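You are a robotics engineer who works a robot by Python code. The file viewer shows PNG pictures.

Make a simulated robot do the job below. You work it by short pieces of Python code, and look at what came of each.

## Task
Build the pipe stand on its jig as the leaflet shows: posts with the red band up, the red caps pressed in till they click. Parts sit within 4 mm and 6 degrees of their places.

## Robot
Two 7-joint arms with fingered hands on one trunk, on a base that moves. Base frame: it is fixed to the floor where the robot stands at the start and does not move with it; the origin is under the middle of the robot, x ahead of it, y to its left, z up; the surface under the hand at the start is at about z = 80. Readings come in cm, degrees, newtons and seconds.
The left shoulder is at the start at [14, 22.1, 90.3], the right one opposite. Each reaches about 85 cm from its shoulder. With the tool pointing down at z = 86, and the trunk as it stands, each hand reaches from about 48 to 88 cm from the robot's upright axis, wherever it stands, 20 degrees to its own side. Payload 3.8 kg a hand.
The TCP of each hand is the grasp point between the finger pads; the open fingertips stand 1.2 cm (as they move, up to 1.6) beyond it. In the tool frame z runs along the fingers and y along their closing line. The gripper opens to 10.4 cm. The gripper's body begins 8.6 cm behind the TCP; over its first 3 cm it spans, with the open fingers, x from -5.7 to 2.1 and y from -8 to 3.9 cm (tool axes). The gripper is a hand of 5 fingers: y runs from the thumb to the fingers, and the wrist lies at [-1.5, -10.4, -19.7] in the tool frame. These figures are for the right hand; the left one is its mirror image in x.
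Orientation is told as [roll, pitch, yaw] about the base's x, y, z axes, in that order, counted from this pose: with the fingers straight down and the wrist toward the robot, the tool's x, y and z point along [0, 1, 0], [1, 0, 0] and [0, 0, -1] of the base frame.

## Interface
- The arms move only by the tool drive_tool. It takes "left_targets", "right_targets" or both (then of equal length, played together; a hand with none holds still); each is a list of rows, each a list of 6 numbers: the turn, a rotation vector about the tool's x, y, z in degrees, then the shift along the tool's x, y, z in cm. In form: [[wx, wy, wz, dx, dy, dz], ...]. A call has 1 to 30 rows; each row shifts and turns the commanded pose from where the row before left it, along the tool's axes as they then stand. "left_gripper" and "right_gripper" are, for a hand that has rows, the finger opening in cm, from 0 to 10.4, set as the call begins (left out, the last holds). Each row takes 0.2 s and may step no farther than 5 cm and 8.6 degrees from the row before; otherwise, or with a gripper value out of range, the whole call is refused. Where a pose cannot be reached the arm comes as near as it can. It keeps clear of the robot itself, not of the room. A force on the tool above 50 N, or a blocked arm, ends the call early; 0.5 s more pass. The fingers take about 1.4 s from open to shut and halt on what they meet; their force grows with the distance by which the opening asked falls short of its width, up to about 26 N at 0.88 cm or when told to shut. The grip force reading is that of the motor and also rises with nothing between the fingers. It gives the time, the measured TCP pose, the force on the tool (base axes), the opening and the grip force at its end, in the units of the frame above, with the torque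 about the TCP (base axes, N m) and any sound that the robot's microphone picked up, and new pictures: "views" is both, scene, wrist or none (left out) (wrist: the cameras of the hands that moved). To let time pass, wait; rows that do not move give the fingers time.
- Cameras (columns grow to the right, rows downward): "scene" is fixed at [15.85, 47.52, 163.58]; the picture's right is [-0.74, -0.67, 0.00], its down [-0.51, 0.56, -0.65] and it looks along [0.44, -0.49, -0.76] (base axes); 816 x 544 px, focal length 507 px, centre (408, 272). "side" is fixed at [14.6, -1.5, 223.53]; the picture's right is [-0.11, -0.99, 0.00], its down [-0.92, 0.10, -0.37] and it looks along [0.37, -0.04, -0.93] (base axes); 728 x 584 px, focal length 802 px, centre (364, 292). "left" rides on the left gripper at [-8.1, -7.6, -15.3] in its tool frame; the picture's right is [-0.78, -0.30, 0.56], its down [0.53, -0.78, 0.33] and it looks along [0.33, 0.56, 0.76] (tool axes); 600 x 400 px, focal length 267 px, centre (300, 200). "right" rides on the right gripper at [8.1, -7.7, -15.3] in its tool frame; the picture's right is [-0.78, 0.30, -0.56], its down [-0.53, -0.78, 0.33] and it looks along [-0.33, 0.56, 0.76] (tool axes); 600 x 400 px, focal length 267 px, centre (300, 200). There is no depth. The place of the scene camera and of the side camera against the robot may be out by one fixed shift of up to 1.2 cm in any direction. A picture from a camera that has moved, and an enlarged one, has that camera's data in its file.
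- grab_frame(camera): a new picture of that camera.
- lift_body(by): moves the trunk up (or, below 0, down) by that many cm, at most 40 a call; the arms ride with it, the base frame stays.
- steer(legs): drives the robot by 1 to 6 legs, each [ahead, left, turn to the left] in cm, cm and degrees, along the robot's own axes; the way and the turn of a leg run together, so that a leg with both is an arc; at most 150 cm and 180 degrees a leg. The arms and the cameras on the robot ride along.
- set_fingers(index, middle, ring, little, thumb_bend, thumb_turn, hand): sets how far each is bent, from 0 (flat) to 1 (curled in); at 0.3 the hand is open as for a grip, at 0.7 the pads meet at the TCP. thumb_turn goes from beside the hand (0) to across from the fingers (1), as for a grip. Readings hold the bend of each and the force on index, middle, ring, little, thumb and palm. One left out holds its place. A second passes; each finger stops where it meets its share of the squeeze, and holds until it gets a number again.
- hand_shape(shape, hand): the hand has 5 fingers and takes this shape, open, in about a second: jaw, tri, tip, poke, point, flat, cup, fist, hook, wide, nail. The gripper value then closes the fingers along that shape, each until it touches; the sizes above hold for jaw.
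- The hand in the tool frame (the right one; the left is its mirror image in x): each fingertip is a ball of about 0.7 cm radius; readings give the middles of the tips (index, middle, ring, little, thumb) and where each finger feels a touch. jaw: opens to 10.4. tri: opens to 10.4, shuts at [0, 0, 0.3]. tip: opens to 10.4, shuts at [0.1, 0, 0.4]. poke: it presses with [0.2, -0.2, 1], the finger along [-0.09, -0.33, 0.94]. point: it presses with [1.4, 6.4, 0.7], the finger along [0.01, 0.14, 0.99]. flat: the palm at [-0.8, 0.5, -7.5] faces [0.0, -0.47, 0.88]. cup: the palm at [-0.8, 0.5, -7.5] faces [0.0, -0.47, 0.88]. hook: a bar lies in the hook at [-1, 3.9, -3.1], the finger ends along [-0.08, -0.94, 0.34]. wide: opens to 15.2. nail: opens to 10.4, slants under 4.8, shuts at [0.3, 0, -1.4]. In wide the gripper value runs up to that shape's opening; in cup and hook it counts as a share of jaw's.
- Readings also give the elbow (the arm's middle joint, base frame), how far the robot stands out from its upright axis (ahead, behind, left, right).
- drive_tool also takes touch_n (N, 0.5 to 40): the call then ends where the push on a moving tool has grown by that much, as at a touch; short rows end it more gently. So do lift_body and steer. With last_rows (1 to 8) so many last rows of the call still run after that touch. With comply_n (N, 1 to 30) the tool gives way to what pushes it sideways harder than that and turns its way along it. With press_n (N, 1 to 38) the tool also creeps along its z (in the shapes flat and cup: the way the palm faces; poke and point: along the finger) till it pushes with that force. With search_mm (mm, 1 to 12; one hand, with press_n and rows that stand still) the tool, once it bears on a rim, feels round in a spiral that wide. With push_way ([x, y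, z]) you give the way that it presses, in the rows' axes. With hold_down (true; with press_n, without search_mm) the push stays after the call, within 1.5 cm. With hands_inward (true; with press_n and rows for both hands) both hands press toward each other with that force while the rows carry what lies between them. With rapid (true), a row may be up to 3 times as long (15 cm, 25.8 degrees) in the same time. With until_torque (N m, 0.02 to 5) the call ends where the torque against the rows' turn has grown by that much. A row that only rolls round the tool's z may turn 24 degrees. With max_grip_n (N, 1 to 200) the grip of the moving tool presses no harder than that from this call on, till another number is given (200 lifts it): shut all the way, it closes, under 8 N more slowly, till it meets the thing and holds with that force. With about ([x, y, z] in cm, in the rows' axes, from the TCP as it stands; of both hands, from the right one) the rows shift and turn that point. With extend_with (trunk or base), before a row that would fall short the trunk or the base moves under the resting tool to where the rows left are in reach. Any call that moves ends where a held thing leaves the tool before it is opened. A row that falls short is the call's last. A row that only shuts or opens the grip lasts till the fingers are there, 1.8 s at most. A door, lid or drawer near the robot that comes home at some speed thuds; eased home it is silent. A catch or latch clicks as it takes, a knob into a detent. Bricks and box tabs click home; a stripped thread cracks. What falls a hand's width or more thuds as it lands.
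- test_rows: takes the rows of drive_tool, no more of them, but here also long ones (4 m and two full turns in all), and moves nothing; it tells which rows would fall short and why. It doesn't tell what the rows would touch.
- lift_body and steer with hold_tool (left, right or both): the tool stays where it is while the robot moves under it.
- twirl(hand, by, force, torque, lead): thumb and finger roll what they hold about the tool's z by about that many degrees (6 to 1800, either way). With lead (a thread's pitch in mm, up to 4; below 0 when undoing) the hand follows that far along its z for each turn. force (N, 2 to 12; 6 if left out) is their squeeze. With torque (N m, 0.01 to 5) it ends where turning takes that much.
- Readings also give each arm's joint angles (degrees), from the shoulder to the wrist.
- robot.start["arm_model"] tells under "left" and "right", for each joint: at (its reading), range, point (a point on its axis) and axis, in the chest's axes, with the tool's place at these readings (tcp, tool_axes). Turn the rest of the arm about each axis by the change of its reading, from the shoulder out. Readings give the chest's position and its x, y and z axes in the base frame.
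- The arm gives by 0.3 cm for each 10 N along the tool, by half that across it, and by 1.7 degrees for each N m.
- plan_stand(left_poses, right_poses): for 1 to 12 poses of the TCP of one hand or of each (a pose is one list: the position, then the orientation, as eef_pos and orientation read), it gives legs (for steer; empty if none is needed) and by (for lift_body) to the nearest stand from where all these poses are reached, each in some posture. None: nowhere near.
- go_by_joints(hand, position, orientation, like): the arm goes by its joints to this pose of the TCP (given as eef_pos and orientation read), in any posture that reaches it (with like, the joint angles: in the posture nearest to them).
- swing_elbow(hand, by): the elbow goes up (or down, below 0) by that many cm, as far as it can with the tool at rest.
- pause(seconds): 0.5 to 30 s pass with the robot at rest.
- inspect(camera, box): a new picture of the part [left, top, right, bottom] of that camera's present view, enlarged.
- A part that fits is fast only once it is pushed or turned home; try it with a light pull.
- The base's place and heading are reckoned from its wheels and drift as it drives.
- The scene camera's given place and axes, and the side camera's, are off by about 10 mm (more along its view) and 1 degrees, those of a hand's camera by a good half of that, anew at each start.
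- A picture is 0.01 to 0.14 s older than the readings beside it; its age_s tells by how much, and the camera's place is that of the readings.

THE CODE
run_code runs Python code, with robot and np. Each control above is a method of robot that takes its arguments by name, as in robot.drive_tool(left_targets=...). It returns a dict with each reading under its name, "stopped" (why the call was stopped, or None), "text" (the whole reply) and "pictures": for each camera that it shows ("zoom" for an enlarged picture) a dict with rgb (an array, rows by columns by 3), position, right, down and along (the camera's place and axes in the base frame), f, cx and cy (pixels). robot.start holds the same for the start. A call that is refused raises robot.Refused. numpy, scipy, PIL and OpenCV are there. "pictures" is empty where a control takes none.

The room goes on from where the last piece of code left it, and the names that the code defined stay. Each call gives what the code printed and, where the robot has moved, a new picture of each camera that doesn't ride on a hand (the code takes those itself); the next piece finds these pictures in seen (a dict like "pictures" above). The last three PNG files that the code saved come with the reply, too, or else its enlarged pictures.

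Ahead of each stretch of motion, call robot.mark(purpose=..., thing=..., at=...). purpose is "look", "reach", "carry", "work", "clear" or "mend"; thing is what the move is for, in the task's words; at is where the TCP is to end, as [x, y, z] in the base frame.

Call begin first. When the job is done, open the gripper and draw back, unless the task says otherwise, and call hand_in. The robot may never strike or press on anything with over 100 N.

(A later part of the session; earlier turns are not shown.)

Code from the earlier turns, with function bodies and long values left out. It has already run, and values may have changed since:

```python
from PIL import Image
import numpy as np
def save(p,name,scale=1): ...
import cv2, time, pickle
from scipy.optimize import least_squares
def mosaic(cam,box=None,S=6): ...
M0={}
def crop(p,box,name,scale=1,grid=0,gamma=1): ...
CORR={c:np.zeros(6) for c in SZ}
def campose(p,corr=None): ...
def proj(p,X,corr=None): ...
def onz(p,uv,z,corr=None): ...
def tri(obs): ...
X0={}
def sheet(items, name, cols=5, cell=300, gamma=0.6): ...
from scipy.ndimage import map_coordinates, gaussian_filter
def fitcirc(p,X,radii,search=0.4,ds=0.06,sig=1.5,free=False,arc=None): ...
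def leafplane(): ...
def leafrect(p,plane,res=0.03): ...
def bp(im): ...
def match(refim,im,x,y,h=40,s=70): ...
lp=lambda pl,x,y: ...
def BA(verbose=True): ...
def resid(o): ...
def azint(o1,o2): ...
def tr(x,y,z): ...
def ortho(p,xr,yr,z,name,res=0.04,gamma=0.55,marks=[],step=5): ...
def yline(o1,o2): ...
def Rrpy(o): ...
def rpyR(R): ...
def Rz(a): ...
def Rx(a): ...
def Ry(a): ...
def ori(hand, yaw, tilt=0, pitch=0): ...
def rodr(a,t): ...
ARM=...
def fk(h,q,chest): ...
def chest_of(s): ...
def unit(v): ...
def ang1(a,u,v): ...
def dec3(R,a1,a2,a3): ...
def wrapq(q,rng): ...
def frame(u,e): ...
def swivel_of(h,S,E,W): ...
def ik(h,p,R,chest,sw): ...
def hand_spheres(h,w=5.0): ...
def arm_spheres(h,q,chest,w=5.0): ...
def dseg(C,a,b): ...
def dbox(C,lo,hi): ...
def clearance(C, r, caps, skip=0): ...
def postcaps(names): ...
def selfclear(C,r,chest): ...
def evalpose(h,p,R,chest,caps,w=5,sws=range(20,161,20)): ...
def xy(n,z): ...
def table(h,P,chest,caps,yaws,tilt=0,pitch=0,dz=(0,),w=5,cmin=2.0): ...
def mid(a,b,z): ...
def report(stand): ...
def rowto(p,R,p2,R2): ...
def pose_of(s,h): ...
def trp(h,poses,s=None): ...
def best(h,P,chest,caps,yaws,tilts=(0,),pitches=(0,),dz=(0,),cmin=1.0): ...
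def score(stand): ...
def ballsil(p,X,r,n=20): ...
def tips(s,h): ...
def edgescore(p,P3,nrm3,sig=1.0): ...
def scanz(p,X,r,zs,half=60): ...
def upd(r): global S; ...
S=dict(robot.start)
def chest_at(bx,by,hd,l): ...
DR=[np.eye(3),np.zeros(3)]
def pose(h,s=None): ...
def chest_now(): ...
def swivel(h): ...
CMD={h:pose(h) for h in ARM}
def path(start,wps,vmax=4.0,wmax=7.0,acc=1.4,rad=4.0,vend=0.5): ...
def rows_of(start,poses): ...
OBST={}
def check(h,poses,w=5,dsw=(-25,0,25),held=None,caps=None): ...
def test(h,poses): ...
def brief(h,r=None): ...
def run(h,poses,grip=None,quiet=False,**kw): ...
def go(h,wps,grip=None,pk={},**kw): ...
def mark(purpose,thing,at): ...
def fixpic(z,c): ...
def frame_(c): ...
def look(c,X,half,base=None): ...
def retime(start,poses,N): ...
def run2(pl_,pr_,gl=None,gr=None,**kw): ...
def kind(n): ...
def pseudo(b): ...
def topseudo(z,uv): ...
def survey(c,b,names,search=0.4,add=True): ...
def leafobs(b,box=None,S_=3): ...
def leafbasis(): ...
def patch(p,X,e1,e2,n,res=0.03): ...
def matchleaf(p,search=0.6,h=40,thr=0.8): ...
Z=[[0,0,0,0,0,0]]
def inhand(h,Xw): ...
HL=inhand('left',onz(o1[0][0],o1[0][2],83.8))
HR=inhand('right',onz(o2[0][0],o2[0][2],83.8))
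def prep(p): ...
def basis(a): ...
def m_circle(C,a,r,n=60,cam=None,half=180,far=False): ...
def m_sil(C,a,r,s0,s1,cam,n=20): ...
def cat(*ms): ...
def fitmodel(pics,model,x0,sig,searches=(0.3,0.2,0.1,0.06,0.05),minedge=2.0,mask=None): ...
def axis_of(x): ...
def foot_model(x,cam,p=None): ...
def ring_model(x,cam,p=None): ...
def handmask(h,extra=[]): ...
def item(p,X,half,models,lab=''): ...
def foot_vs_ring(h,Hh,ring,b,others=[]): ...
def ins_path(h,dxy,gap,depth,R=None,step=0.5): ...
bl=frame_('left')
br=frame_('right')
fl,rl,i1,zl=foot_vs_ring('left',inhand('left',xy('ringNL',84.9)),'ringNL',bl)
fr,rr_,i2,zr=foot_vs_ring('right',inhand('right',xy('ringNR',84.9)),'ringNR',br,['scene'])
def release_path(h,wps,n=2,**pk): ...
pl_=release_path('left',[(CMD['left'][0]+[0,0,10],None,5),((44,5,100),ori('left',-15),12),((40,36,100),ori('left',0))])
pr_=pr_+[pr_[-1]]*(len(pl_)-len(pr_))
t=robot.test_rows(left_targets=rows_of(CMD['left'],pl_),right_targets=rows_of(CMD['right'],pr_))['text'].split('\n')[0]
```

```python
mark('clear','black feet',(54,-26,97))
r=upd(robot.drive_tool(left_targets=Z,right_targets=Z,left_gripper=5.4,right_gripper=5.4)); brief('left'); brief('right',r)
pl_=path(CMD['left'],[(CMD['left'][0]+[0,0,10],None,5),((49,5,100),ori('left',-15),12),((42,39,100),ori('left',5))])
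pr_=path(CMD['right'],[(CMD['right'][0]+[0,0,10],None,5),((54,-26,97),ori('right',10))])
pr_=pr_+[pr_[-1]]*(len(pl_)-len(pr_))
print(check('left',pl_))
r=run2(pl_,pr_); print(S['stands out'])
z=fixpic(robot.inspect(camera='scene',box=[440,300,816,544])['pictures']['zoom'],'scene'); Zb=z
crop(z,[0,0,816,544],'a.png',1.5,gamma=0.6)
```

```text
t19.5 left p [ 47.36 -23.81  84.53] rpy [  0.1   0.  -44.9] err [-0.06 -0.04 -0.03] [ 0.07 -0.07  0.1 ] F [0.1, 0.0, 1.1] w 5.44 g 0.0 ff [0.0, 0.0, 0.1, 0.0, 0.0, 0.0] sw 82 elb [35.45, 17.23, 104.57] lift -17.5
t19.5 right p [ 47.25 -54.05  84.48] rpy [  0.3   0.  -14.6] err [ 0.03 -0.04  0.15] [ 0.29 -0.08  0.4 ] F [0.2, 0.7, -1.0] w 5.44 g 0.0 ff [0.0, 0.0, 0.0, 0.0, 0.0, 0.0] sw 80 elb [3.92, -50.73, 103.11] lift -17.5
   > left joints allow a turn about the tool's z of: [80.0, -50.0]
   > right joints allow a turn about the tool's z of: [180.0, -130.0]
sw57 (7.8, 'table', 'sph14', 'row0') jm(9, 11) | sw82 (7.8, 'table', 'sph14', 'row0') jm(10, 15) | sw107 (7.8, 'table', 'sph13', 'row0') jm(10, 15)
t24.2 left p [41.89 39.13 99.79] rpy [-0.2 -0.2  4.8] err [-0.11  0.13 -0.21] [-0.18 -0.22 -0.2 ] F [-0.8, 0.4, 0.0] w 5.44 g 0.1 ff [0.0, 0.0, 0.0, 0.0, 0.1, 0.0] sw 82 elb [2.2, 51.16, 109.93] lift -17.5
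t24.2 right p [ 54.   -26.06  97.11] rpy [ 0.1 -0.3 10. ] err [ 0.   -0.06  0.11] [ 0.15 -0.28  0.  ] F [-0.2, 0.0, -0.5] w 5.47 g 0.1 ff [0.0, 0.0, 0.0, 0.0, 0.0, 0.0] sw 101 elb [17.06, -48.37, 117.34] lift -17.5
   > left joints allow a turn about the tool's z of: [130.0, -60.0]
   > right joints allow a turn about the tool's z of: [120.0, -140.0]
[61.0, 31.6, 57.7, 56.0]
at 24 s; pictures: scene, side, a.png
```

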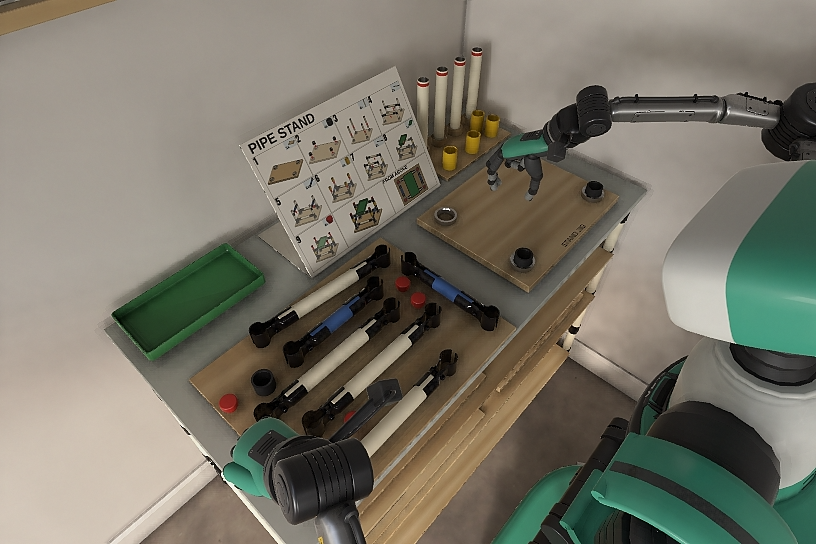

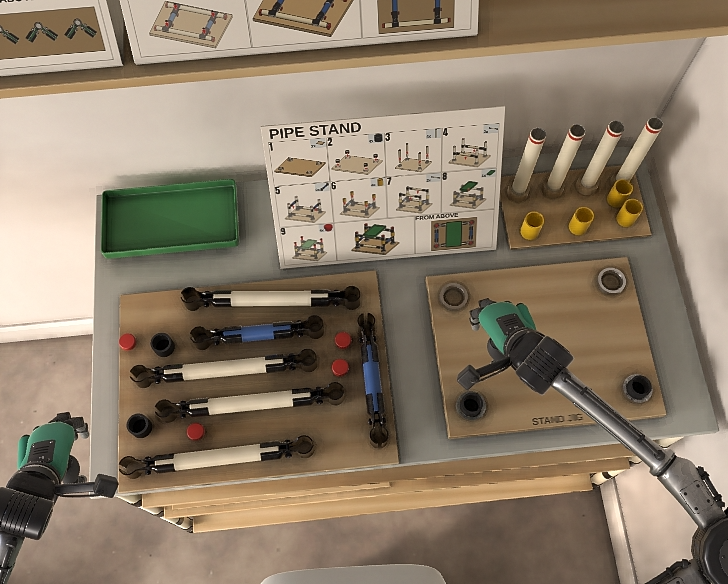

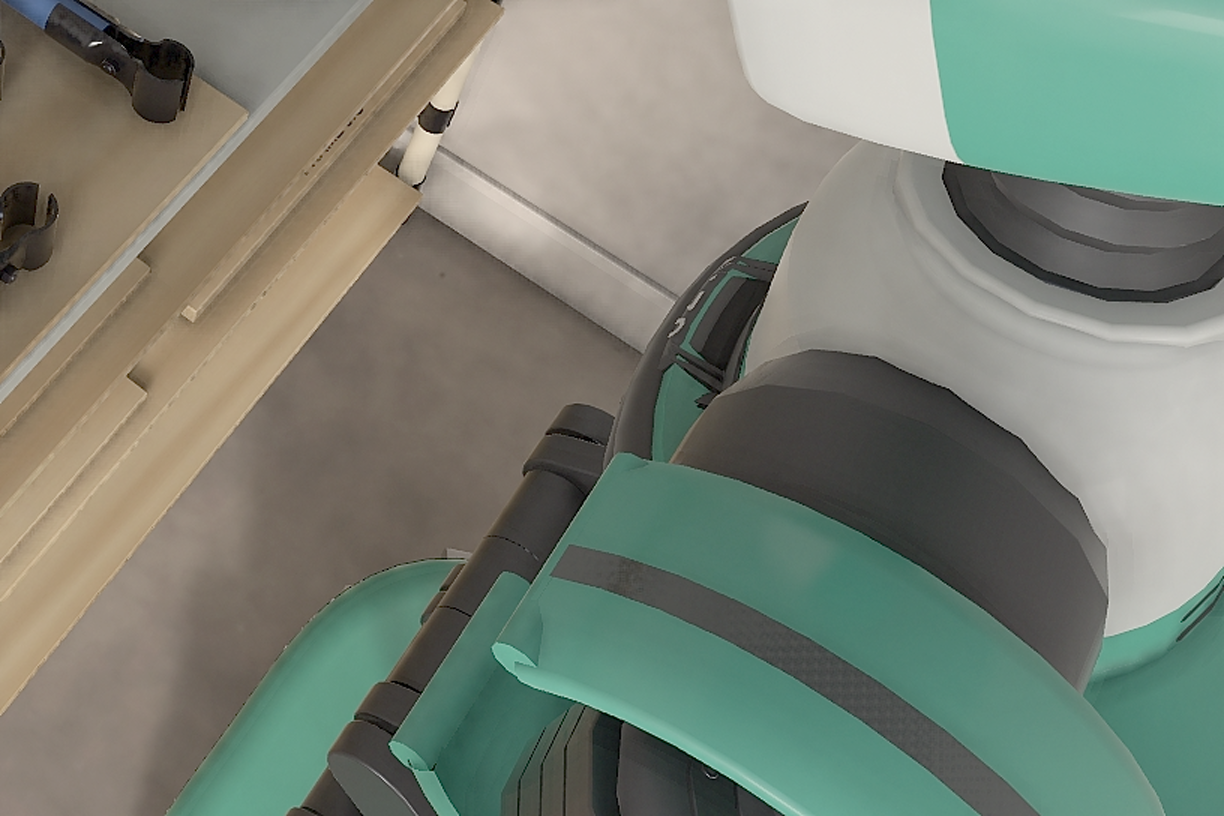

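```python
for zz in [15,20,25,30,35]:
    print(zz,onz(Zb,np.array([(170,810),(300,635),(350,590),(400,564),(445,558)])/1.5,zz)[:,:2].round(1).tolist(),'|',onz(M0['right'],np.array([(0,1005),(100,1035),(170,1075),(205,1120),(222,1195)])/0.75,zz)[:,:2].round(1).tolist())
print('knee',[onz(Zb,np.array([(572,405),(525,470),(330,765)])/1.5,zz)[:,:2].round(1).tolist() for zz in (40,50,60)])
bl=frame_('left'); br=frame_('right')
Image.fromarray(np.hstack([bl['rgb'],br['rgb']])).resize((1800,600)).save('a.png')
```

```text
15 [[23.6, 5.5], [23.3, -13.2], [22.2, -19.3], [20.1, -24.3], [17.4, -27.4]] | [[22.2, -1.1], [22.4, -8.5], [21.2, -15.1], [19.0, -19.6], [14.5, -24.3]]
20 [[23.4, 6.9], [23.1, -11.1], [22.0, -17.1], [20.0, -21.9], [17.4, -24.9]] | [[22.8, -1.9], [22.9, -9.0], [21.8, -15.2], [19.7, -19.6], [15.4, -24.0]]
25 [[23.1, 8.3], [22.9, -9.1], [21.8, -14.9], [19.9, -19.4], [17.4, -22.4]] | [[23.3, -2.7], [23.4, -9.4], [22.4, -15.3], [20.4, -19.5], [16.3, -23.7]]
30 [[22.9, 9.7], [22.6, -7.1], [21.6, -12.6], [19.7, -17.0], [17.3, -19.9]] | [[23.9, -3.5], [24.0, -9.9], [23.0, -15.5], [21.1, -19.4], [17.2, -23.4]]
35 [[22.6, 11.0], [22.4, -5.0], [21.4, -10.4], [19.6, -14.6], [17.3, -17.3]] | [[24.4, -4.3], [24.5, -10.3], [23.6, -15.6], [21.8, -19.3], [18.1, -23.1]]
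knee [[[15.9, -32.2], [16.1, -24.9], [15.9, 2.9]], [[16.0, -25.7], [16.2, -19.0], [16.0, 6.5]], [[16.0, -19.3], [16.2, -13.2], [16.0, 10.0]]]
at 24 s; pictures: a.png
```

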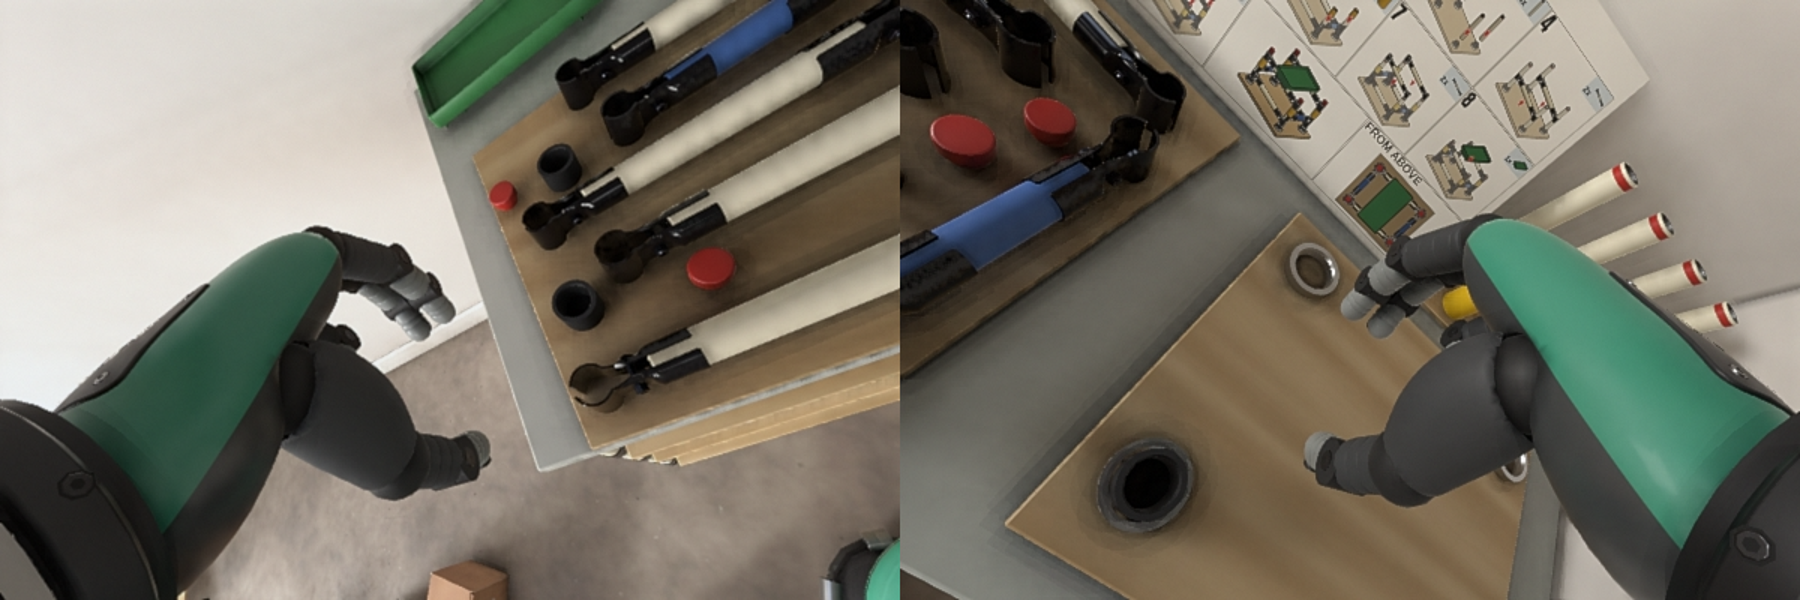

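```python
for zz in [5,10,15,20]:
    print(zz,'wheel',onz(M0['right'],np.array([(195,1065),(230,1072),(262,1125),(290,1165)])/0.75,zz)[:,:2].round(1).tolist(),'left wheel',onz(bl,np.array([(825,595),(830,550),(868,537)])/1.5,zz)[:,:2].round(1).tolist(),'box',onz(bl,np.array([(432,572),(470,561),(505,570),(508,598)])/1.5,zz)[:,:2].round(1).tolist())
OUT=np.array([(23.3,0),(23,-10),(22,-16),(20,-20),(17.5,-28),(14,-33)])
for hd in (10,15,20,25,30):
    ext=(OUT@Rz(hd)[:2,:2].T)[:,0].max(); bx=round(35.5-ext,1)
    for by in (-4,-8,-12):
        a=score((bx,by,hd,15)); b=score((bx,by,hd,30)); c=score((bx,by,hd,24))
        print(hd,bx,by,'15:',a['f'][:2],a['pp'],a['y'],' 24:',c['f'][:2],c['pp'],c['pl'],c['y'],c['r'],c['rl'],' 30:',b['pp'],b['pl'],b['y'],b['r'],b['rl'])
```

```text
5 wheel [[21.3, -16.1], [21.6, -19.2], [18.4, -24.5], [16.1, -28.9]] left wheel [[13.7, 28.5], [19.8, 23.9], [20.5, 17.5]] box [[32.7, 114.3], [32.9, 100.9], [28.9, 91.0], [23.1, 92.2]]
10 wheel [[21.9, -16.2], [22.2, -19.1], [19.1, -24.2], [16.9, -28.4]] left wheel [[14.6, 28.6], [20.5, 24.1], [21.2, 18.1]] box [[32.8, 110.4], [33.0, 97.6], [29.2, 88.2], [23.7, 89.3]]
15 wheel [[22.4, -16.3], [22.7, -19.1], [19.8, -24.0], [17.6, -27.9]] left wheel [[15.6, 28.6], [21.2, 24.4], [21.9, 18.6]] box [[32.9, 106.6], [33.1, 94.4], [29.5, 85.4], [24.2, 86.5]]
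20 wheel [[22.9, -16.3], [23.2, -19.0], [20.4, -23.7], [18.4, -27.5]] left wheel [[16.6, 28.7], [21.9, 24.7], [22.5, 19.2]] box [[33.0, 102.8], [33.2, 91.2], [29.8, 82.7], [24.7, 83.7]]
10 11.1 -4 15: [4, 3] [6, 6] [5, 5]  24: [0, 0] [0, 5] [5, 5] [0, 0] [3, 4, 5, 4, 1] [6, 4, 5, 4]  30: [0, 5] [5, 5] [0, 0] [5, 5, 5, 4, 2] [5, 5, 5, 4]
10 11.1 -8 15: [0, 0] [6, 3] [5, 5]  24: [0, 0] [5, 5] [4, 5] [0, 0] [6, 6, 3, 1, 2] [6, 4, 5, 3]  30: [0, 5] [5, 5] [0, 0] [0, 5, 0, 0, 2] [5, 5, 5, 4]
10 11.1 -12 15: [0, 0] [6, 3] [1, 5]  24: [0, 0] [5, 5] [3, 5] [5, 5] [0, 3, 0, 0, 2] [6, 3, 5, 3]  30: [5, 5] [5, 5] [0, 0] [0, 0, 0, 0, 4] [5, 5, 5, 4]
15 10.1 -4 15: [6, 5] [6, 6] [5, 5]  24: [0, 3] [0, 6] [3, 5] [0, 0] [3, 3, 6, 5, 2] [6, 4, 5, 4]  30: [0, 5] [4, 5] [0, 0] [5, 6, 5, 4, 2] [5, 5, 4, 4]
15 10.1 -8 15: [0, 0] [6, 4] [5, 5]  24: [0, 0] [5, 6] [2, 5] [5, 5] [4, 3, 5, 4, 2] [6, 4, 5, 3]  30: [0, 5] [4, 5] [0, 0] [0, 5, 2, 3, 2] [6, 5, 5, 4]
15 10.1 -12 15: [0, 0] [6, 3] [1, 6]  24: [0, 0] [5, 6] [2, 5] [5, 4] [5, 5, 0, 0, 2] [6, 3, 5, 3]  30: [5, 5] [4, 5] [0, 0] [0, 0, 0, 0, 2] [6, 5, 5, 4]
20 9.4 -4 15: [6, 6] [6, 6] [5, 5]  24: [0, 5] [5, 6] [2, 5] [0, 0] [3, 3, 6, 5, 2] [6, 4, 5, 4]  30: [0, 5] [3, 5] [0, 0] [6, 5, 6, 5, 2] [6, 4, 5, 4]
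20 9.4 -8 15: [6, 5] [6, 4] [5, 6]  24: [0, 0] [5, 6] [2, 5] [5, 5] [3, 3, 6, 5, 2] [6, 4, 5, 3]  30: [5, 5] [3, 5] [0, 0] [5, 5, 5, 4, 2] [6, 4, 5, 4]
20 9.4 -12 15: [0, 0] [6, 3] [2, 5]  24: [0, 0] [6, 6] [2, 5] [5, 5] [6, 3, 4, 3, 2] [6, 3, 5, 3]  30: [5, 5] [3, 5] [0, 0] [0, 5, 0, 0, 2] [5, 4, 5, 4]
25 7.8 -4 15: [6, 6] [6, 6] [5, 5]  24: [6, 6] [0, 6] [2, 5] [0, 0] [3, 3, 6, 6, 1] [6, 3, 5, 4]  30: [0, 5] [3, 5] [0, 0] [6, 5, 6, 6, 2] [6, 4, 5, 4]
25 7.8 -8 15: [6, 6] [6, 5] [6, 6]  24: [0, 4] [5, 6] [2, 5] [5, 5] [3, 3, 6, 5, 2] [6, 4, 5, 4]  30: [0, 5] [3, 5] [0, 0] [6, 6, 5, 5, 2] [6, 4, 5, 4]
25 7.8 -12 15: [0, 4] [6, 4] [3, 5]  24: [0, 0] [6, 6] [2, 5] [5, 5] [3, 3, 6, 5, 2] [6, 3, 5, 3]  30: [5, 5] [2, 5] [0, 0] [0, 5, 0, 4, 2] [6, 4, 5, 4]
30 6.3 -4 15: [6, 6] [6, 6] [6, 6]  24: [6, 6] [0, 6] [2, 4] [0, 0] [2, 2, 6, 6, 1] [6, 3, 5, 4]  30: [0, 5] [2, 4] [0, 0] [6, 5, 5, 6, 2] [6, 4, 5, 4]
30 6.3 -8 15: [6, 6] [6, 6] [5, 6]  24: [0, 6] [5, 6] [2, 5] [5, 5] [3, 3, 6, 6, 1] [6, 3, 5, 4]  30: [0, 5] [2, 5] [0, 0] [6, 6, 5, 6, 2] [6, 4, 5, 4]
30 6.3 -12 15: [6, 6] [6, 4] [6, 5]  24: [0, 0] [6, 6] [2, 5] [5, 5] [3, 3, 6, 5, 2] [6, 2, 5, 3]  30: [5, 5] [2, 5] [0, 0] [0, 6, 5, 5, 2] [6, 4, 5, 4]
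at 24 s; pictures: none, as the robot has not moved
```

```python
mark('reach','black foot',[66.9,-8.3,97])
before={h:(pose(h),CMD[h]) for h in ARM}
r=upd(robot.steer(legs=[[5.2,-9.1,25]])); print(r['text'])
br=frame_('right'); bl=frame_('left')
Image.fromarray(np.hstack([bl['rgb'],br['rgb']])).resize((1800,600)).save('a.png')
```

```text
t: 26.0
left_eef_pos: [28.58, 45.56, 99.77]
left_orientation: [-0.2, -0.3, 29.8]
left_wrist_force: [-0.5, -0.1, 0.0]
left_ft_torque: [-0.02, -0.01, 0.01]
left_width: 5.44
left_grasp_force: 0.0
left_shape: tri
left_bend: [0.49, 0.49, 0.95, 0.96, 0.49, 1.0]
left_finger forces: [0.0, 0.0, 0.1, 0.1, 0.0, 0.0]
left_fingertips: [[-0.82, 3.4, 0.44], [0.92, 3.39, 0.42], [2.51, -0.75, -5.51], [3.58, -0.78, -6.18], [0.0, -3.46, 0.24]]
left_joint angles: [104.8, 105.2, -72.6, 129.7, 83.9, -73.7, 31.0]
left_elbow: [-12.63, 39.54, 109.63]
right_eef_pos: [67.05, -8.37, 97.23]
right_orientation: [0.0, -0.4, 35.1]
right_wrist_force: [0.7, -1.1, 0.5]
right_ft_torque: [0.01, -0.01, -0.01]
right_width: 5.47
right_grasp_force: 0.1
right_shape: tri
right_bend: [0.49, 0.5, 0.95, 0.96, 0.49, 1.0]
right_finger forces: [0.0, 0.1, 0.1, 0.0, 0.0, 0.1]
right_fingertips: [[0.82, 3.45, 0.43], [-0.92, 3.47, 0.38], [-2.48, -0.75, -5.55], [-3.58, -0.84, -6.1], [0.02, -3.59, 0.32]]
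right_joint angles: [-32.5, 111.3, 51.6, 114.7, 84.5, -56.9, 37.0]
right_elbow: [43.39, -44.32, 116.92]
trunk travel left (down, up): [-17.6, 28.0]
robot x, y, heading: [7.07, -7.46, 25.0]
stands out: [60.9, 35.7, 57.7, 56.0]
chest position: [9.71, -6.29, 110.04]
chest axes: [[0.8868, 0.4146, -0.204], [-0.4236, 0.9059, -0.0004], [0.1846, 0.0867, 0.979]]
at 26 s; pictures: scene, side, a.png
```

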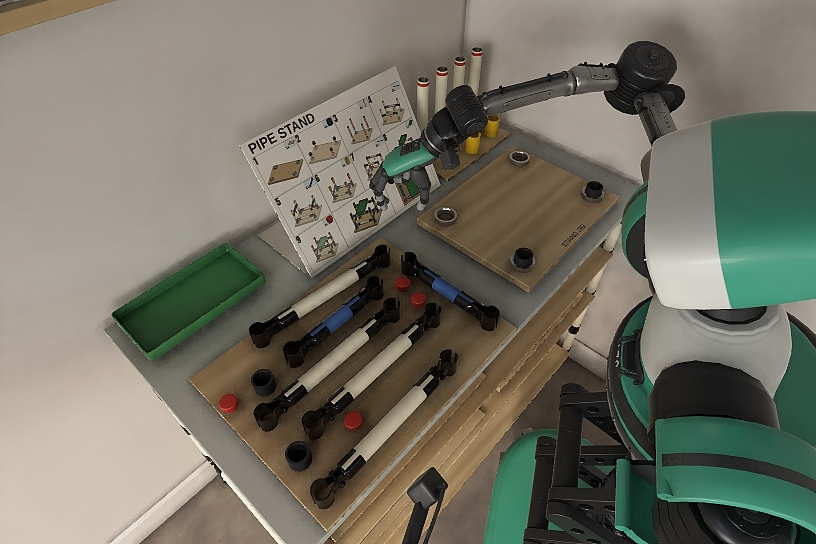

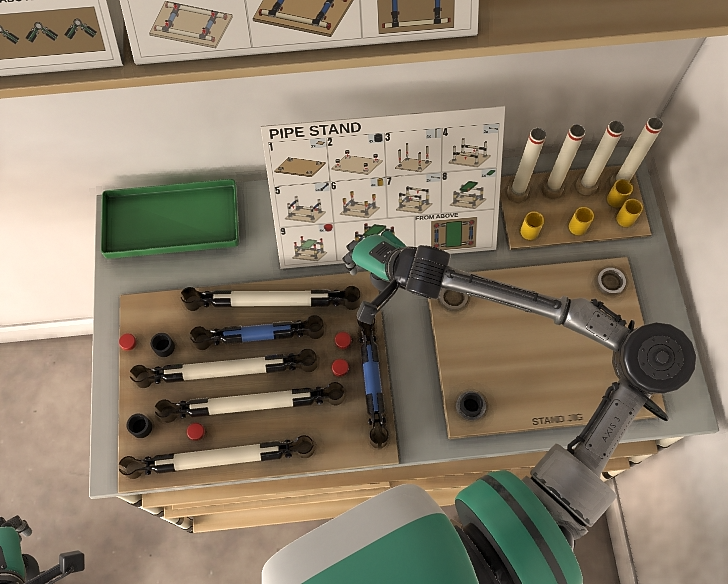

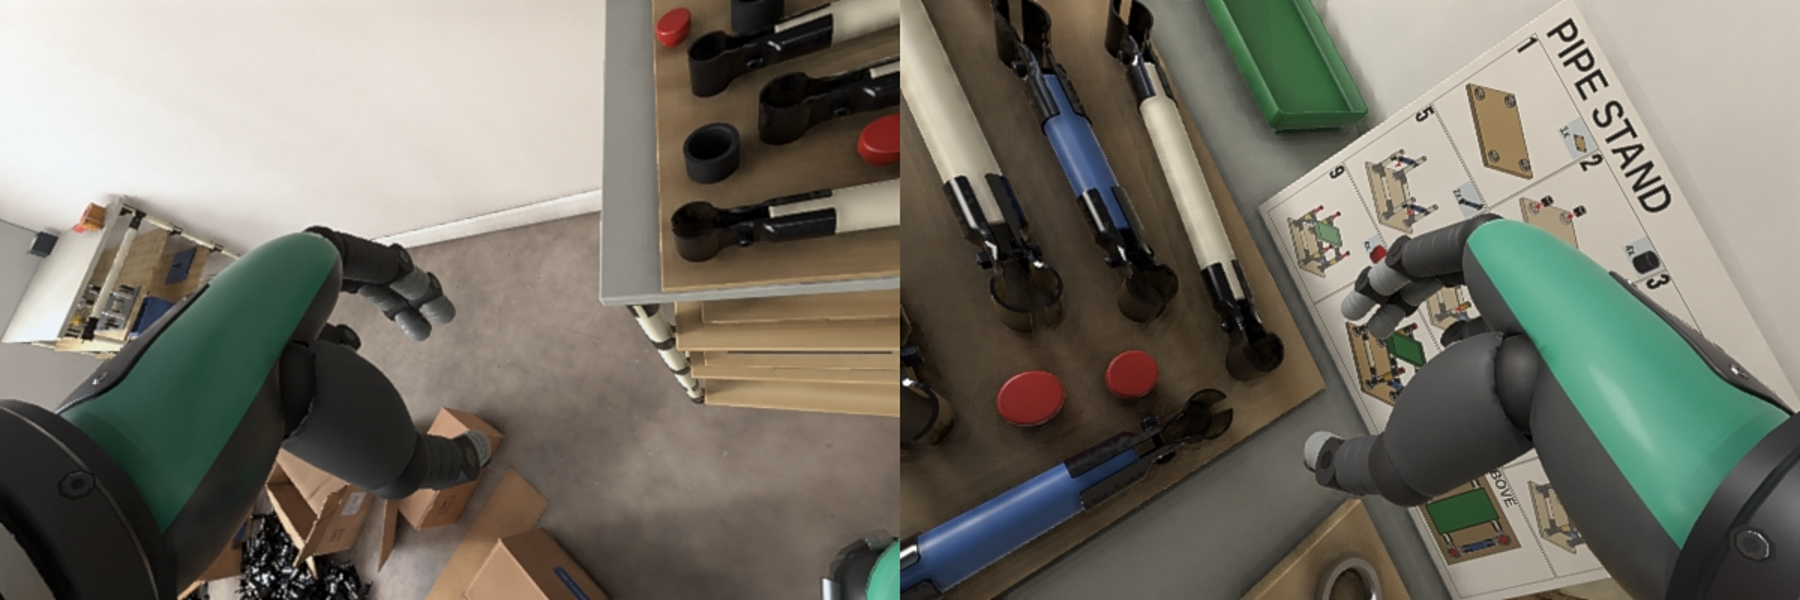

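```python
def drift_fit(obs,apply=True):
    c0=chest_now()[1]*[1,1,0]; ps=list({id(o[0]):o[0] for o in obs}.values())
    def res(x):
        Rd=Rz(x[2]); r=[]
        for p,n,uv,sg in obs:
            k=[id(q) for q in ps].index(id(p)); D=x[3+6*k:9+6*k]
            X=Rd.T@(X0[n]-c0-[x[0],x[1],0])+c0; r.append((proj(p,X,CORR[p['cam']]+D*[np.pi/180]*1*np.r_[1,1,1,180/np.pi,180/np.pi,180/np.pi])-uv)/sg)
        return np.r_[np.concatenate(r),x[:3]/[1,1,1.5],(x[3:].reshape(-1,6)/[.1,.1,.1,.07,.07,.07]).ravel()]
    s=least_squares(res,np.zeros(3+6*len(ps)),loss='soft_l1'); x=s.x
    print('drift',x[:3],'sd',np.sqrt(np.diag(np.linalg.inv(s.jac.T@s.jac)))[:3],'pose noise',x[3:],'rms',np.sqrt(np.mean(s.fun**2)).round(2))
    if apply:
        Rd=Rz(x[2]); t=c0+[x[0],x[1],0]-Rd@c0; DR[0],DR[1]=Rd@DR[0],Rd@DR[1]+t
        for h in ARM: CMD[h]=(Rd@CMD[h][0]+t,Rd@CMD[h][1])
    return x
for h in ARM: CMD[h]=pose(h)
Mr=fixpic(mosaic('right',[230,0,560,400],S=2),'right')
ml=matchleaf(Mr,search=1.0); print([(n,np.round(o,2).tolist()) for n,uv,o,m in ml][:6],len(ml))
o2,i2=survey('right',br,['c1','c2'],search=0.8); o1,i1=survey('left',bl,['f3','c3'],search=0.8)
z=look('right',[90.3,15.5,82],8,br); crop(z,[0,0,600,400],'b.png',2,gamma=0.6); Ztray=z
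sheet(i1+i2,'a.png',cols=4,cell=300)
obs=o1+o2+[(o2[0][0],n,topseudo(Mr,uv),2.5) for n,uv,o,m in ml]
x=drift_fit(obs,apply=False)
```

```text
[('L11', [-0.07000000029802322, -0.07999999821186066]), ('L17', [-0.05999999865889549, -0.05999999865889549]), ('L20', [-0.07999999821186066, -0.05999999865889549]), ('L24', [-0.05999999865889549, -0.05999999865889549]), ('L25', [-0.05999999865889549, -0.07000000029802322]), ('L29', [-0.07000000029802322, -0.07999999821186066])] 18
right c1 off [ 0.03 -0.04  0.  ] [1.49] 3.2
right c2 off [ 0.01 -0.09  0.  ] [1.52] 3.7
left f3 off [0.1 0.  0. ] [1.9  1.54] 3.9
left c3 off [0.16 0.02 0.  ] [1.49] 3.2
drift [-0.01  0.01  0.03] sd [0.08 0.1  0.09] pose noise [-0.02  0.03  0.04  0.02  0.02  0.   -0.01 -0.04  0.02 -0.02 -0.    0.06] rms 0.26
at 26 s; pictures: b.png, a.png
```

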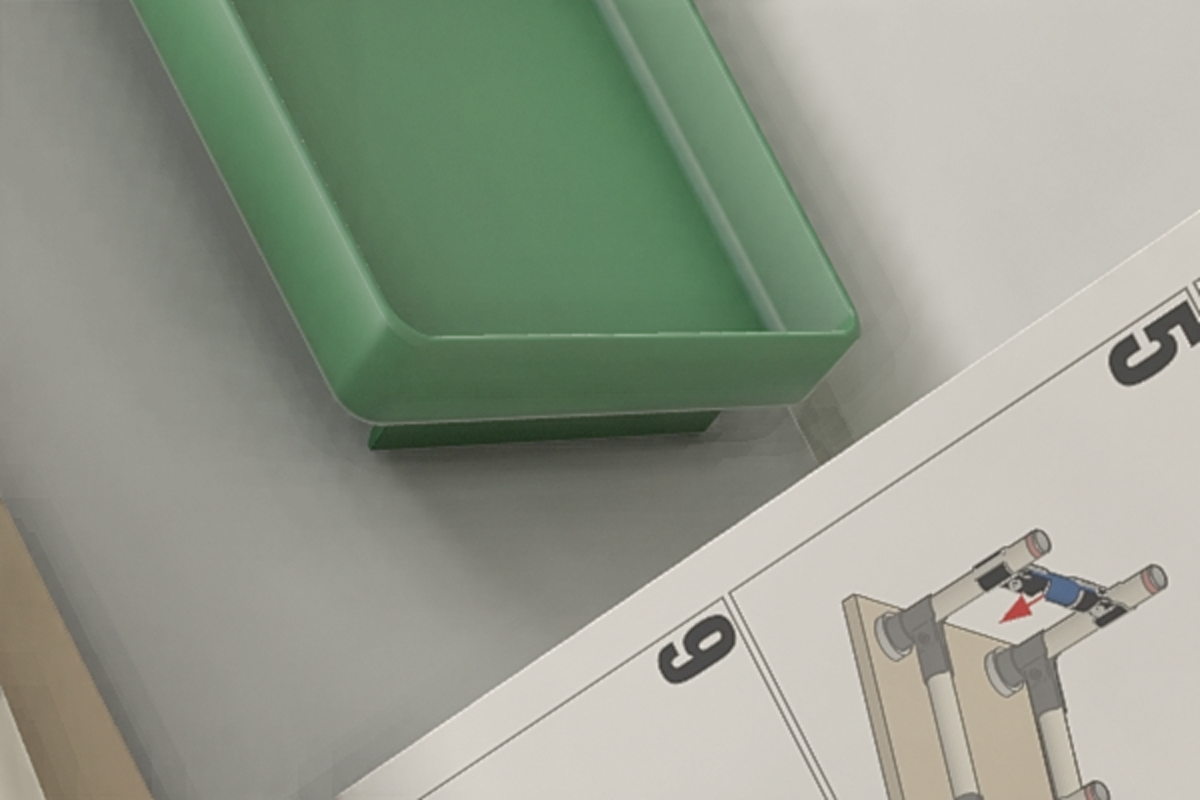

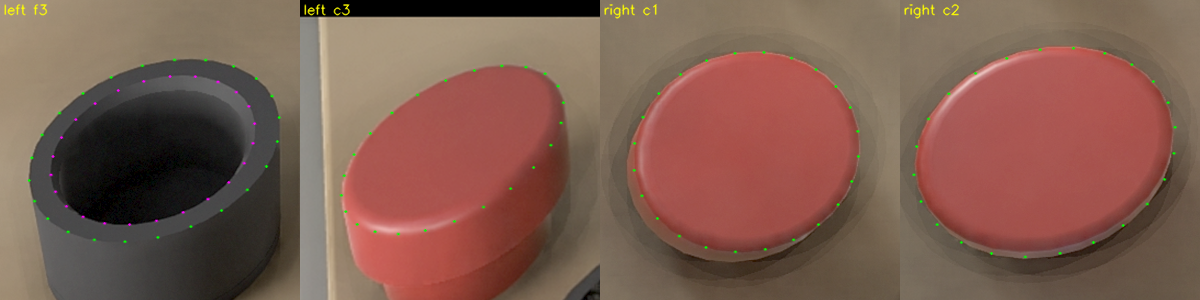

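```python
def safe_go(h,wps,grip=None,pk={},w=5,cmin=0.5,force=False,dry=False,**kw):
    pp=path(CMD[h],wps,**pk); c=check(h,pp,w=w); t=test(h,pp); print(len(pp),c,'\n  ',t[:300])
    if dry or ('every row' not in t and not force): print('NOT RUN'); return None
    return run(h,pp,grip,**kw)
Rr=ori('right',50); tg=xy('f2',83.5)-0.07*Rr[:,1]
mark('reach','black foot',tg)
r=safe_go('right',[(tg+[0,0,9],Rr,6),(tg+[0,0,3],Rr)],5.1)
if r:
    br=frame_('right'); o2,i2=survey('right',br,['f2','c3']); sheet(i2,'a.png',cols=2,cell=400); save(br,'b.png',1.5)
```

```text
14 sw76 (8.5, 'table', 'sph14', 'row13') jm(22, 11) | sw101 (8.5, 'table', 'sph14', 'row13') jm(22, 11) | sw126 (8.5, 'table', 'sph14', 'row13') jm(8, 3) 
   right hand would fall short: row 8, 9, 10, 11, 12 (row 8: joint 1, 2 at its end (1 is at the shoulder); short by 3.6 cm and 1.0 degrees; another posture of the arm reaches the last pose; with extend_with the robot looks for a place from which the rows are in reach)
NOT RUN
at 26 s; pictures: scene, side
```

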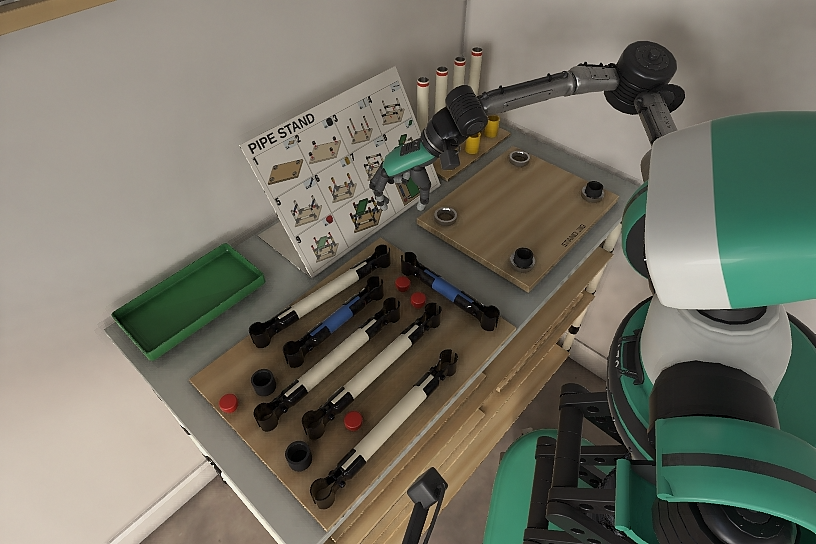

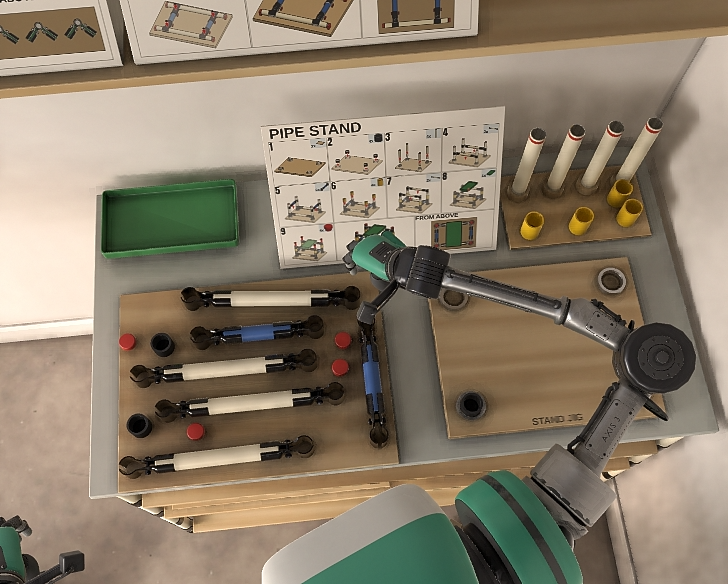

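```python
ch=chest_now(); q0=np.array(S['right_joint angles'])
def simj(h,q0,q1,ch,n=21,verbose=False):
    p0=fk(h,q0,ch)[0]; p1=fk(h,q1,ch)[0]; dev=0; zmin=999; worst=(99,); sc=99
    for t in np.linspace(0,1,n):
        q=q0+(q1-q0)*t; p,R,pts,axs=fk(h,q,ch); dev=max(dev,dseg(p[None],p0,p1+1e-6)[0]); zmin=min(zmin,p[2])
        C,r=arm_spheres(h,q,ch); c=clearance(C,r,OBST); sc=min(sc,selfclear(C,r,ch))
        if c[0]<worst[0]: worst=c
        if verbose: print(round(t,2),p,rpyR(R),pts[3],round(c[0],1),c[1])
    return round(dev,1),round(zmin,1),round(worst[0],1),worst[1],round(sc,1)
for P,yaw in [((64.8,30.3,92),50),((50.2,34.6,92),55),((58,15,100),50),((60,0,100),40),((67,-8,97),35)]:
    for sw in (60,80,100,120):
        s_=ik('right',np.array(P,float),ori('right',yaw),ch,sw)
        if s_: print(P,sw,s_[0].round(),round(s_[1]),simj('right',q0,s_[0],ch))
```

```text
(64.8, 30.3, 92) 60 [ 91.  -4. -62.  49.  49. -69.  23.] 19 (np.float64(27.1), np.float64(76.3), np.float64(-2.1), 'table', np.float64(16.6))
(64.8, 30.3, 92) 80 [100.  -1. -80.  49.  65. -63.  27.] 22 (np.float64(24.4), np.float64(77.3), np.float64(-2.1), 'table', np.float64(17.4))
(64.8, 30.3, 92) 100 [108.  -1. -98.  49.  83. -55.  30.] 22 (np.float64(22.0), np.float64(78.1), np.float64(-2.1), 'table', np.float64(16.3))
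(64.8, 30.3, 92) 120 [ 117.   -3. -116.   49.  101.  -47.   30.] 20 (np.float64(19.8), np.float64(78.5), np.float64(-2.1), 'table', np.float64(13.0))
(50.2, 34.6, 92) 60 [ 87.  -8. -66.  67.  42. -78.  38.] 15 (np.float64(23.6), np.float64(76.7), np.float64(-2.1), 'table', np.float64(15.0))
(50.2, 34.6, 92) 80 [ 98.  -5. -81.  67.  58. -70.  45.] 18 (np.float64(20.7), np.float64(79.7), np.float64(-1.3), 'table', np.float64(16.2))
(50.2, 34.6, 92) 100 [110.  -5. -96.  67.  73. -61.  49.] 18 (np.float64(18.3), np.float64(82.5), np.float64(-1.1), 'table', np.float64(14.5))
(50.2, 34.6, 92) 120 [ 121.   -7. -111.   67.   88.  -50.   52.] 16 (np.float64(16.0), np.float64(84.9), np.float64(-0.8), 'table', np.float64(9.9))
(58, 15, 100) 60 [ 85.  25. -53. 101.  55. -92.  36.] 23 (np.float64(16.1), np.float64(89.9), np.float64(5.9), 'table', np.float64(18.8))
(58, 15, 100) 80 [102.  32. -73. 101.  68. -79.  43.] 36 (np.float64(13.8), np.float64(92.3), np.float64(7.6), 'leaflet', np.float64(18.9))
(58, 15, 100) 100 [121.  34. -95. 101.  81. -65.  47.] 43 (np.float64(11.9), np.float64(94.0), np.float64(8.6), 'leaflet', np.float64(18.9))
(58, 15, 100) 120 [ 139.   29. -117.  101.   94.  -51.   48.] 30 (np.float64(10.2), np.float64(95.1), np.float64(9.3), 'leaflet', np.float64(18.5))
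(60, 0, 100) 60 [ 74.  48. -39. 120.  61. -96.  38.] 19 (np.float64(13.1), np.float64(94.6), np.float64(9.6), 'table', np.float64(19.0))
(60, 0, 100) 80 [ 99.  59. -68. 120.  72. -81.  45.] 24 (np.float64(11.3), np.float64(96.1), np.float64(12.5), 'leaflet', np.float64(19.0))
(60, 0, 100) 100 [ 135.   60. -108.  120.   83.  -65.   48.] 24 (np.float64(10.0), np.float64(96.7), np.float64(12.5), 'leaflet', np.float64(19.1))
(60, 0, 100) 120 [-19. 130.  42. 120.  94. -49.  49.] 17 (np.float64(0.6), np.float64(97.4), np.float64(13.9), 'leaflet', np.float64(19.1))
(67, -8, 97) 60 [ 61.  58. -29. 114.  62. -88.  28.] 27 (np.float64(14.7), np.float64(94.7), np.float64(10.3), 'table', np.float64(26.9))
(67, -8, 97) 80 [ 92.  71. -66. 114.  73. -74.  34.] 30 (np.float64(13.2), np.float64(95.3), np.float64(10.9), 'leaflet', np.float64(26.9))
(67, -8, 97) 100 [-36. 111.  55. 114.  83. -58.  37.] 30 (np.float64(0.0), np.float64(97.0), np.float64(13.7), 'leaflet', np.float64(26.9))
(67, -8, 97) 120 [-12. 125.  24. 114.  95. -42.  38.] 22 (np.float64(1.2), np.float64(96.8), np.float64(13.7), 'leaflet', np.float64(26.6))
at 26 s; pictures: none, as the robot has not moved
```

```python
P=np.array([59.5,17,101.]); s_=ik('right',P,Rr,ch,100); print(s_,simj('right',q0,s_[0],ch))
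mark('reach','black foot',tg)
r=upd(robot.go_by_joints(hand='right',position=P.tolist(),orientation=[0,0,50],like=s_[0].round(1).tolist())); CMD['right']=(P,Rr); brief('right',r); print(S['right_joint angles'])
r=safe_go('right',[(tg+[0,0,8],Rr,5),(tg+[0,0,3],Rr)],5.1)
if r:
    print(S['right_joint angles'])
    br=frame_('right'); o2,i2=survey('right',br,['f2','c3']); sheet(i2,'a.png',cols=2,cell=400); save(br,'b.png',1.5)
```

```text
(array([120.96,  29.54, -94.89,  93.88,  82.23, -65.39,  43.95]), np.float64(49.04085782285628)) (np.float64(12.8), np.float64(93.4), np.float64(7.2), 'leaflet', np.float64(20.2))
t30.9 right p [ 59.54  16.97 101.09] rpy [-0.1  0.1 49.7] err [ 0.04 -0.03  0.09] [-0.14 -0.01 -0.3 ] F [0.7, -0.3, 0.0] w 5.43 g 0.1 ff [0.1, 0.0, 0.0, 0.0, 0.0, 0.0] sw 96 elb [50.95, -24.79, 116.49] lift -17.6
[118.0, 29.5, -90.6, 93.9, 79.8, -68.4, 43.8]
8 sw71 (8.5, 'table', 'sph14', 'row7') jm(21, 5) | sw96 (8.5, 'table', 'sph14', 'row7') jm(22, 5) | sw121 (8.5, 'table', 'sph14', 'row7') jm(19, 7) 
   every row is in reach
t32.9 right p [64.77 30.27 86.39] rpy [-0.1  0.1 49.8] err [-0.01 -0.01 -0.11] [-0.14 -0.01 -0.2 ] F [1.4, 0.9, -0.2] w 5.09 g 0.0 ff [0.0, 0.0, 0.0, 0.0, 0.0, 0.1] sw 96 elb [47.76, -9.53, 108.78] lift -17.6
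   > right joints allow a turn about the tool's z of: [50.0, -30.0]
[101.5, -0.8, -96.3, 48.7, 75.4, -52.2, 31.7]
right f2 off [-0.08 -0.09  0.  ] [1.89 1.54] 3.7
right c3 off [-0.07 -0.1   0.  ] [1.46] 3.5
at 33 s; pictures: scene, side, a.png, b.png
```

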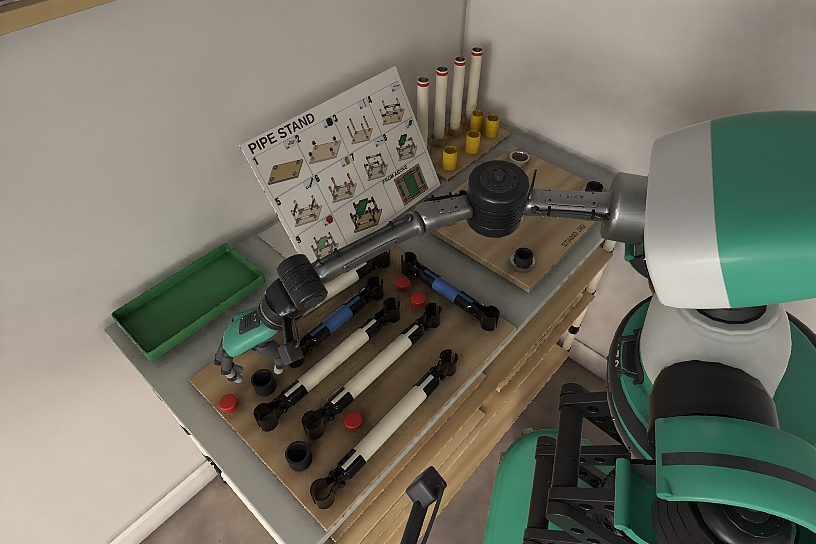

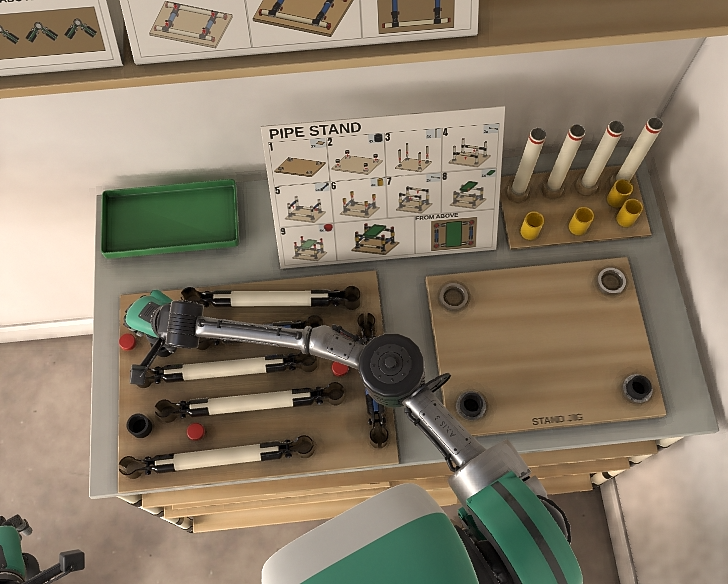

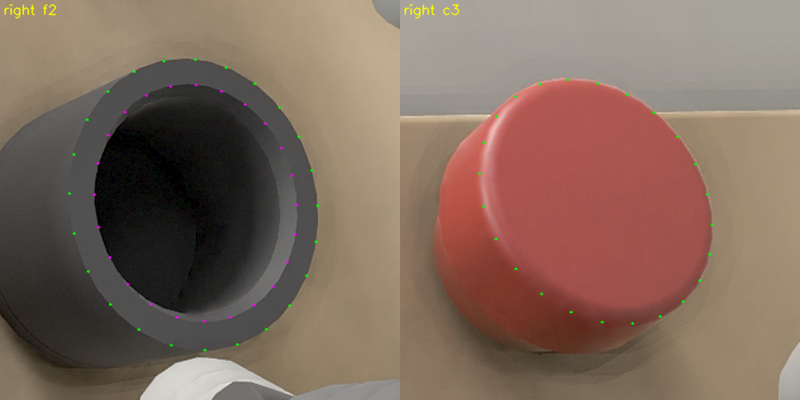

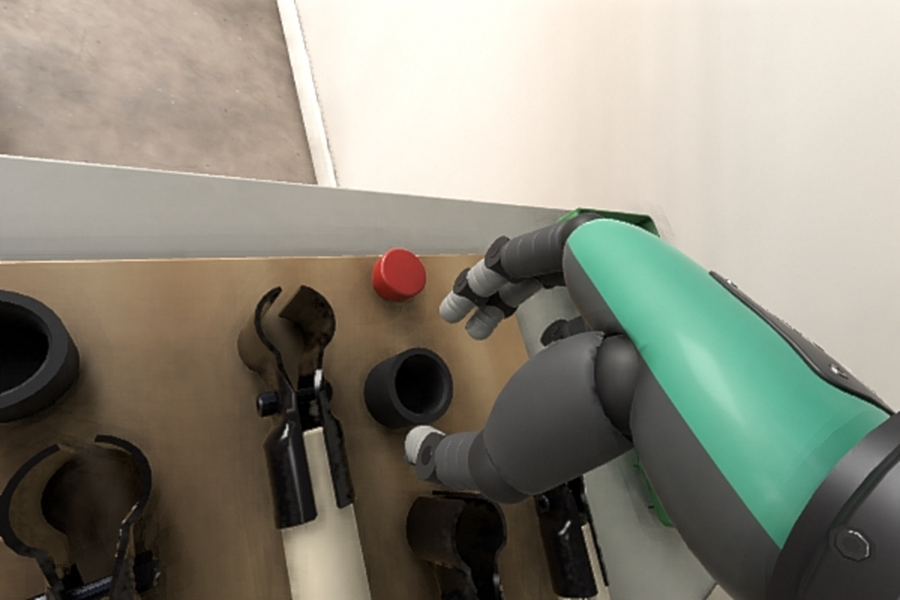

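```python
def shoulder_info(h,poses,sw):
    ch=chest_now(); out=[]
    for p,R in poses:
        s_=ik(h,p,R,ch,sw)
        if s_ is None: out.append(None); continue
        q=s_[0].copy()
        if q[1]>90: q[0]=(q[0]+180+90)%360-90; q[1]=180-q[1]
        out.append((int(q[0]),int(q[1])))
    return out
def close(h,g): 
    r=upd(robot.drive_tool(**{h+'_targets':Z,h+'_gripper':0},max_grip_n=g)); brief(h,r); return r
def opn(h,w):
    r=upd(robot.drive_tool(**{h+'_targets':Z,h+'_gripper':w})); brief(h,r); return r
tg=tg+[-0.06,-0.07,0.05]
r=go('right',[(tg,Rr)]); close('right',14)
br=frame_('right'); p,R=pose('right'); z=look('right',xy('f2',83.3),3,br)
xf,inf=fitmodel([z],foot_model,np.r_[xy('f2',83.8),0,0],[.3,.3,.1,4,4],mask=handmask('right')); HR=inhand('right',xf[:3]); print(xf,inf,HR)
Rr=ori('right',-10); hr=xy('ringFR',83.09+3+1.0)-Rr@HR
wps=[(CMD['right'][0]+[0,0,8],None,5),((66,-15,93),ori('right',20),15),(hr+[0,0,5],Rr,4),(hr,Rr)]
pp=path(CMD['right'],wps); print(shoulder_info('right',pp,96)); safe_go('right',wps,dry=True)
```

```text
t33.7 right p [64.84 30.22 83.52] rpy [ 0.   0.1 49.8] err [ 0.12  0.01 -0.03] [-0.08  0.06 -0.2 ] F [-0.8, 0.2, -0.5] w 5.09 g 0.1 ff [0.0, 0.1, 0.0, 0.0, 0.1, 0.0] sw 95 elb [47.25, -9.11, 107.35] lift -17.6
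   > right joints allow a turn about the tool's z of: [40.0, -30.0]
t35.0 right p [64.86 30.21 83.57] rpy [-0.1  0.1 49.7] err [0.14 0.   0.02] [-0.14 -0.01 -0.3 ] F [0.0, -0.1, 0.0] w 3.32 g 10.0 ff [2.5, 0.9, 0.0, 0.0, 3.4, 0.0] sw 95 elb [47.23, -9.13, 107.62] lift -17.6
   > right joints allow a turn about the tool's z of: [40.0, -30.0]
[64.81 30.13 84.05 -0.13  1.17] {'inl': 0.82, 'sd': array([0.01, 0.  , 0.01, 0.11, 0.14])} [-0.02 -0.09 -0.48]
[(100, 0), (102, 0), (105, 2), (107, 11), (107, 19), (108, 26), (109, 33), (110, 40), (112, 47), (114, 53), (116, 60), (121, 67), (128, 73), (144, 78), (177, 82), (219, 81), (242, 78), (253, 74), (259, 70), (262, 67), (264, 65), (266, 63), (267, 62), (267, 62), (-88, 63), (-85, 63), (-83, 63)]
27 sw69 (6.8, 'table', 'sph14', 'row0') jm(19, 15) | sw94 (6.8, 'table', 'sph14', 'row0') jm(19, 15) | sw119 (6.8, 'table', 'sph14', 'row0') jm(13, 9) 
   every row is in reach
NOT RUN
at 35 s; pictures: scene, side, 311_zoom.png
```

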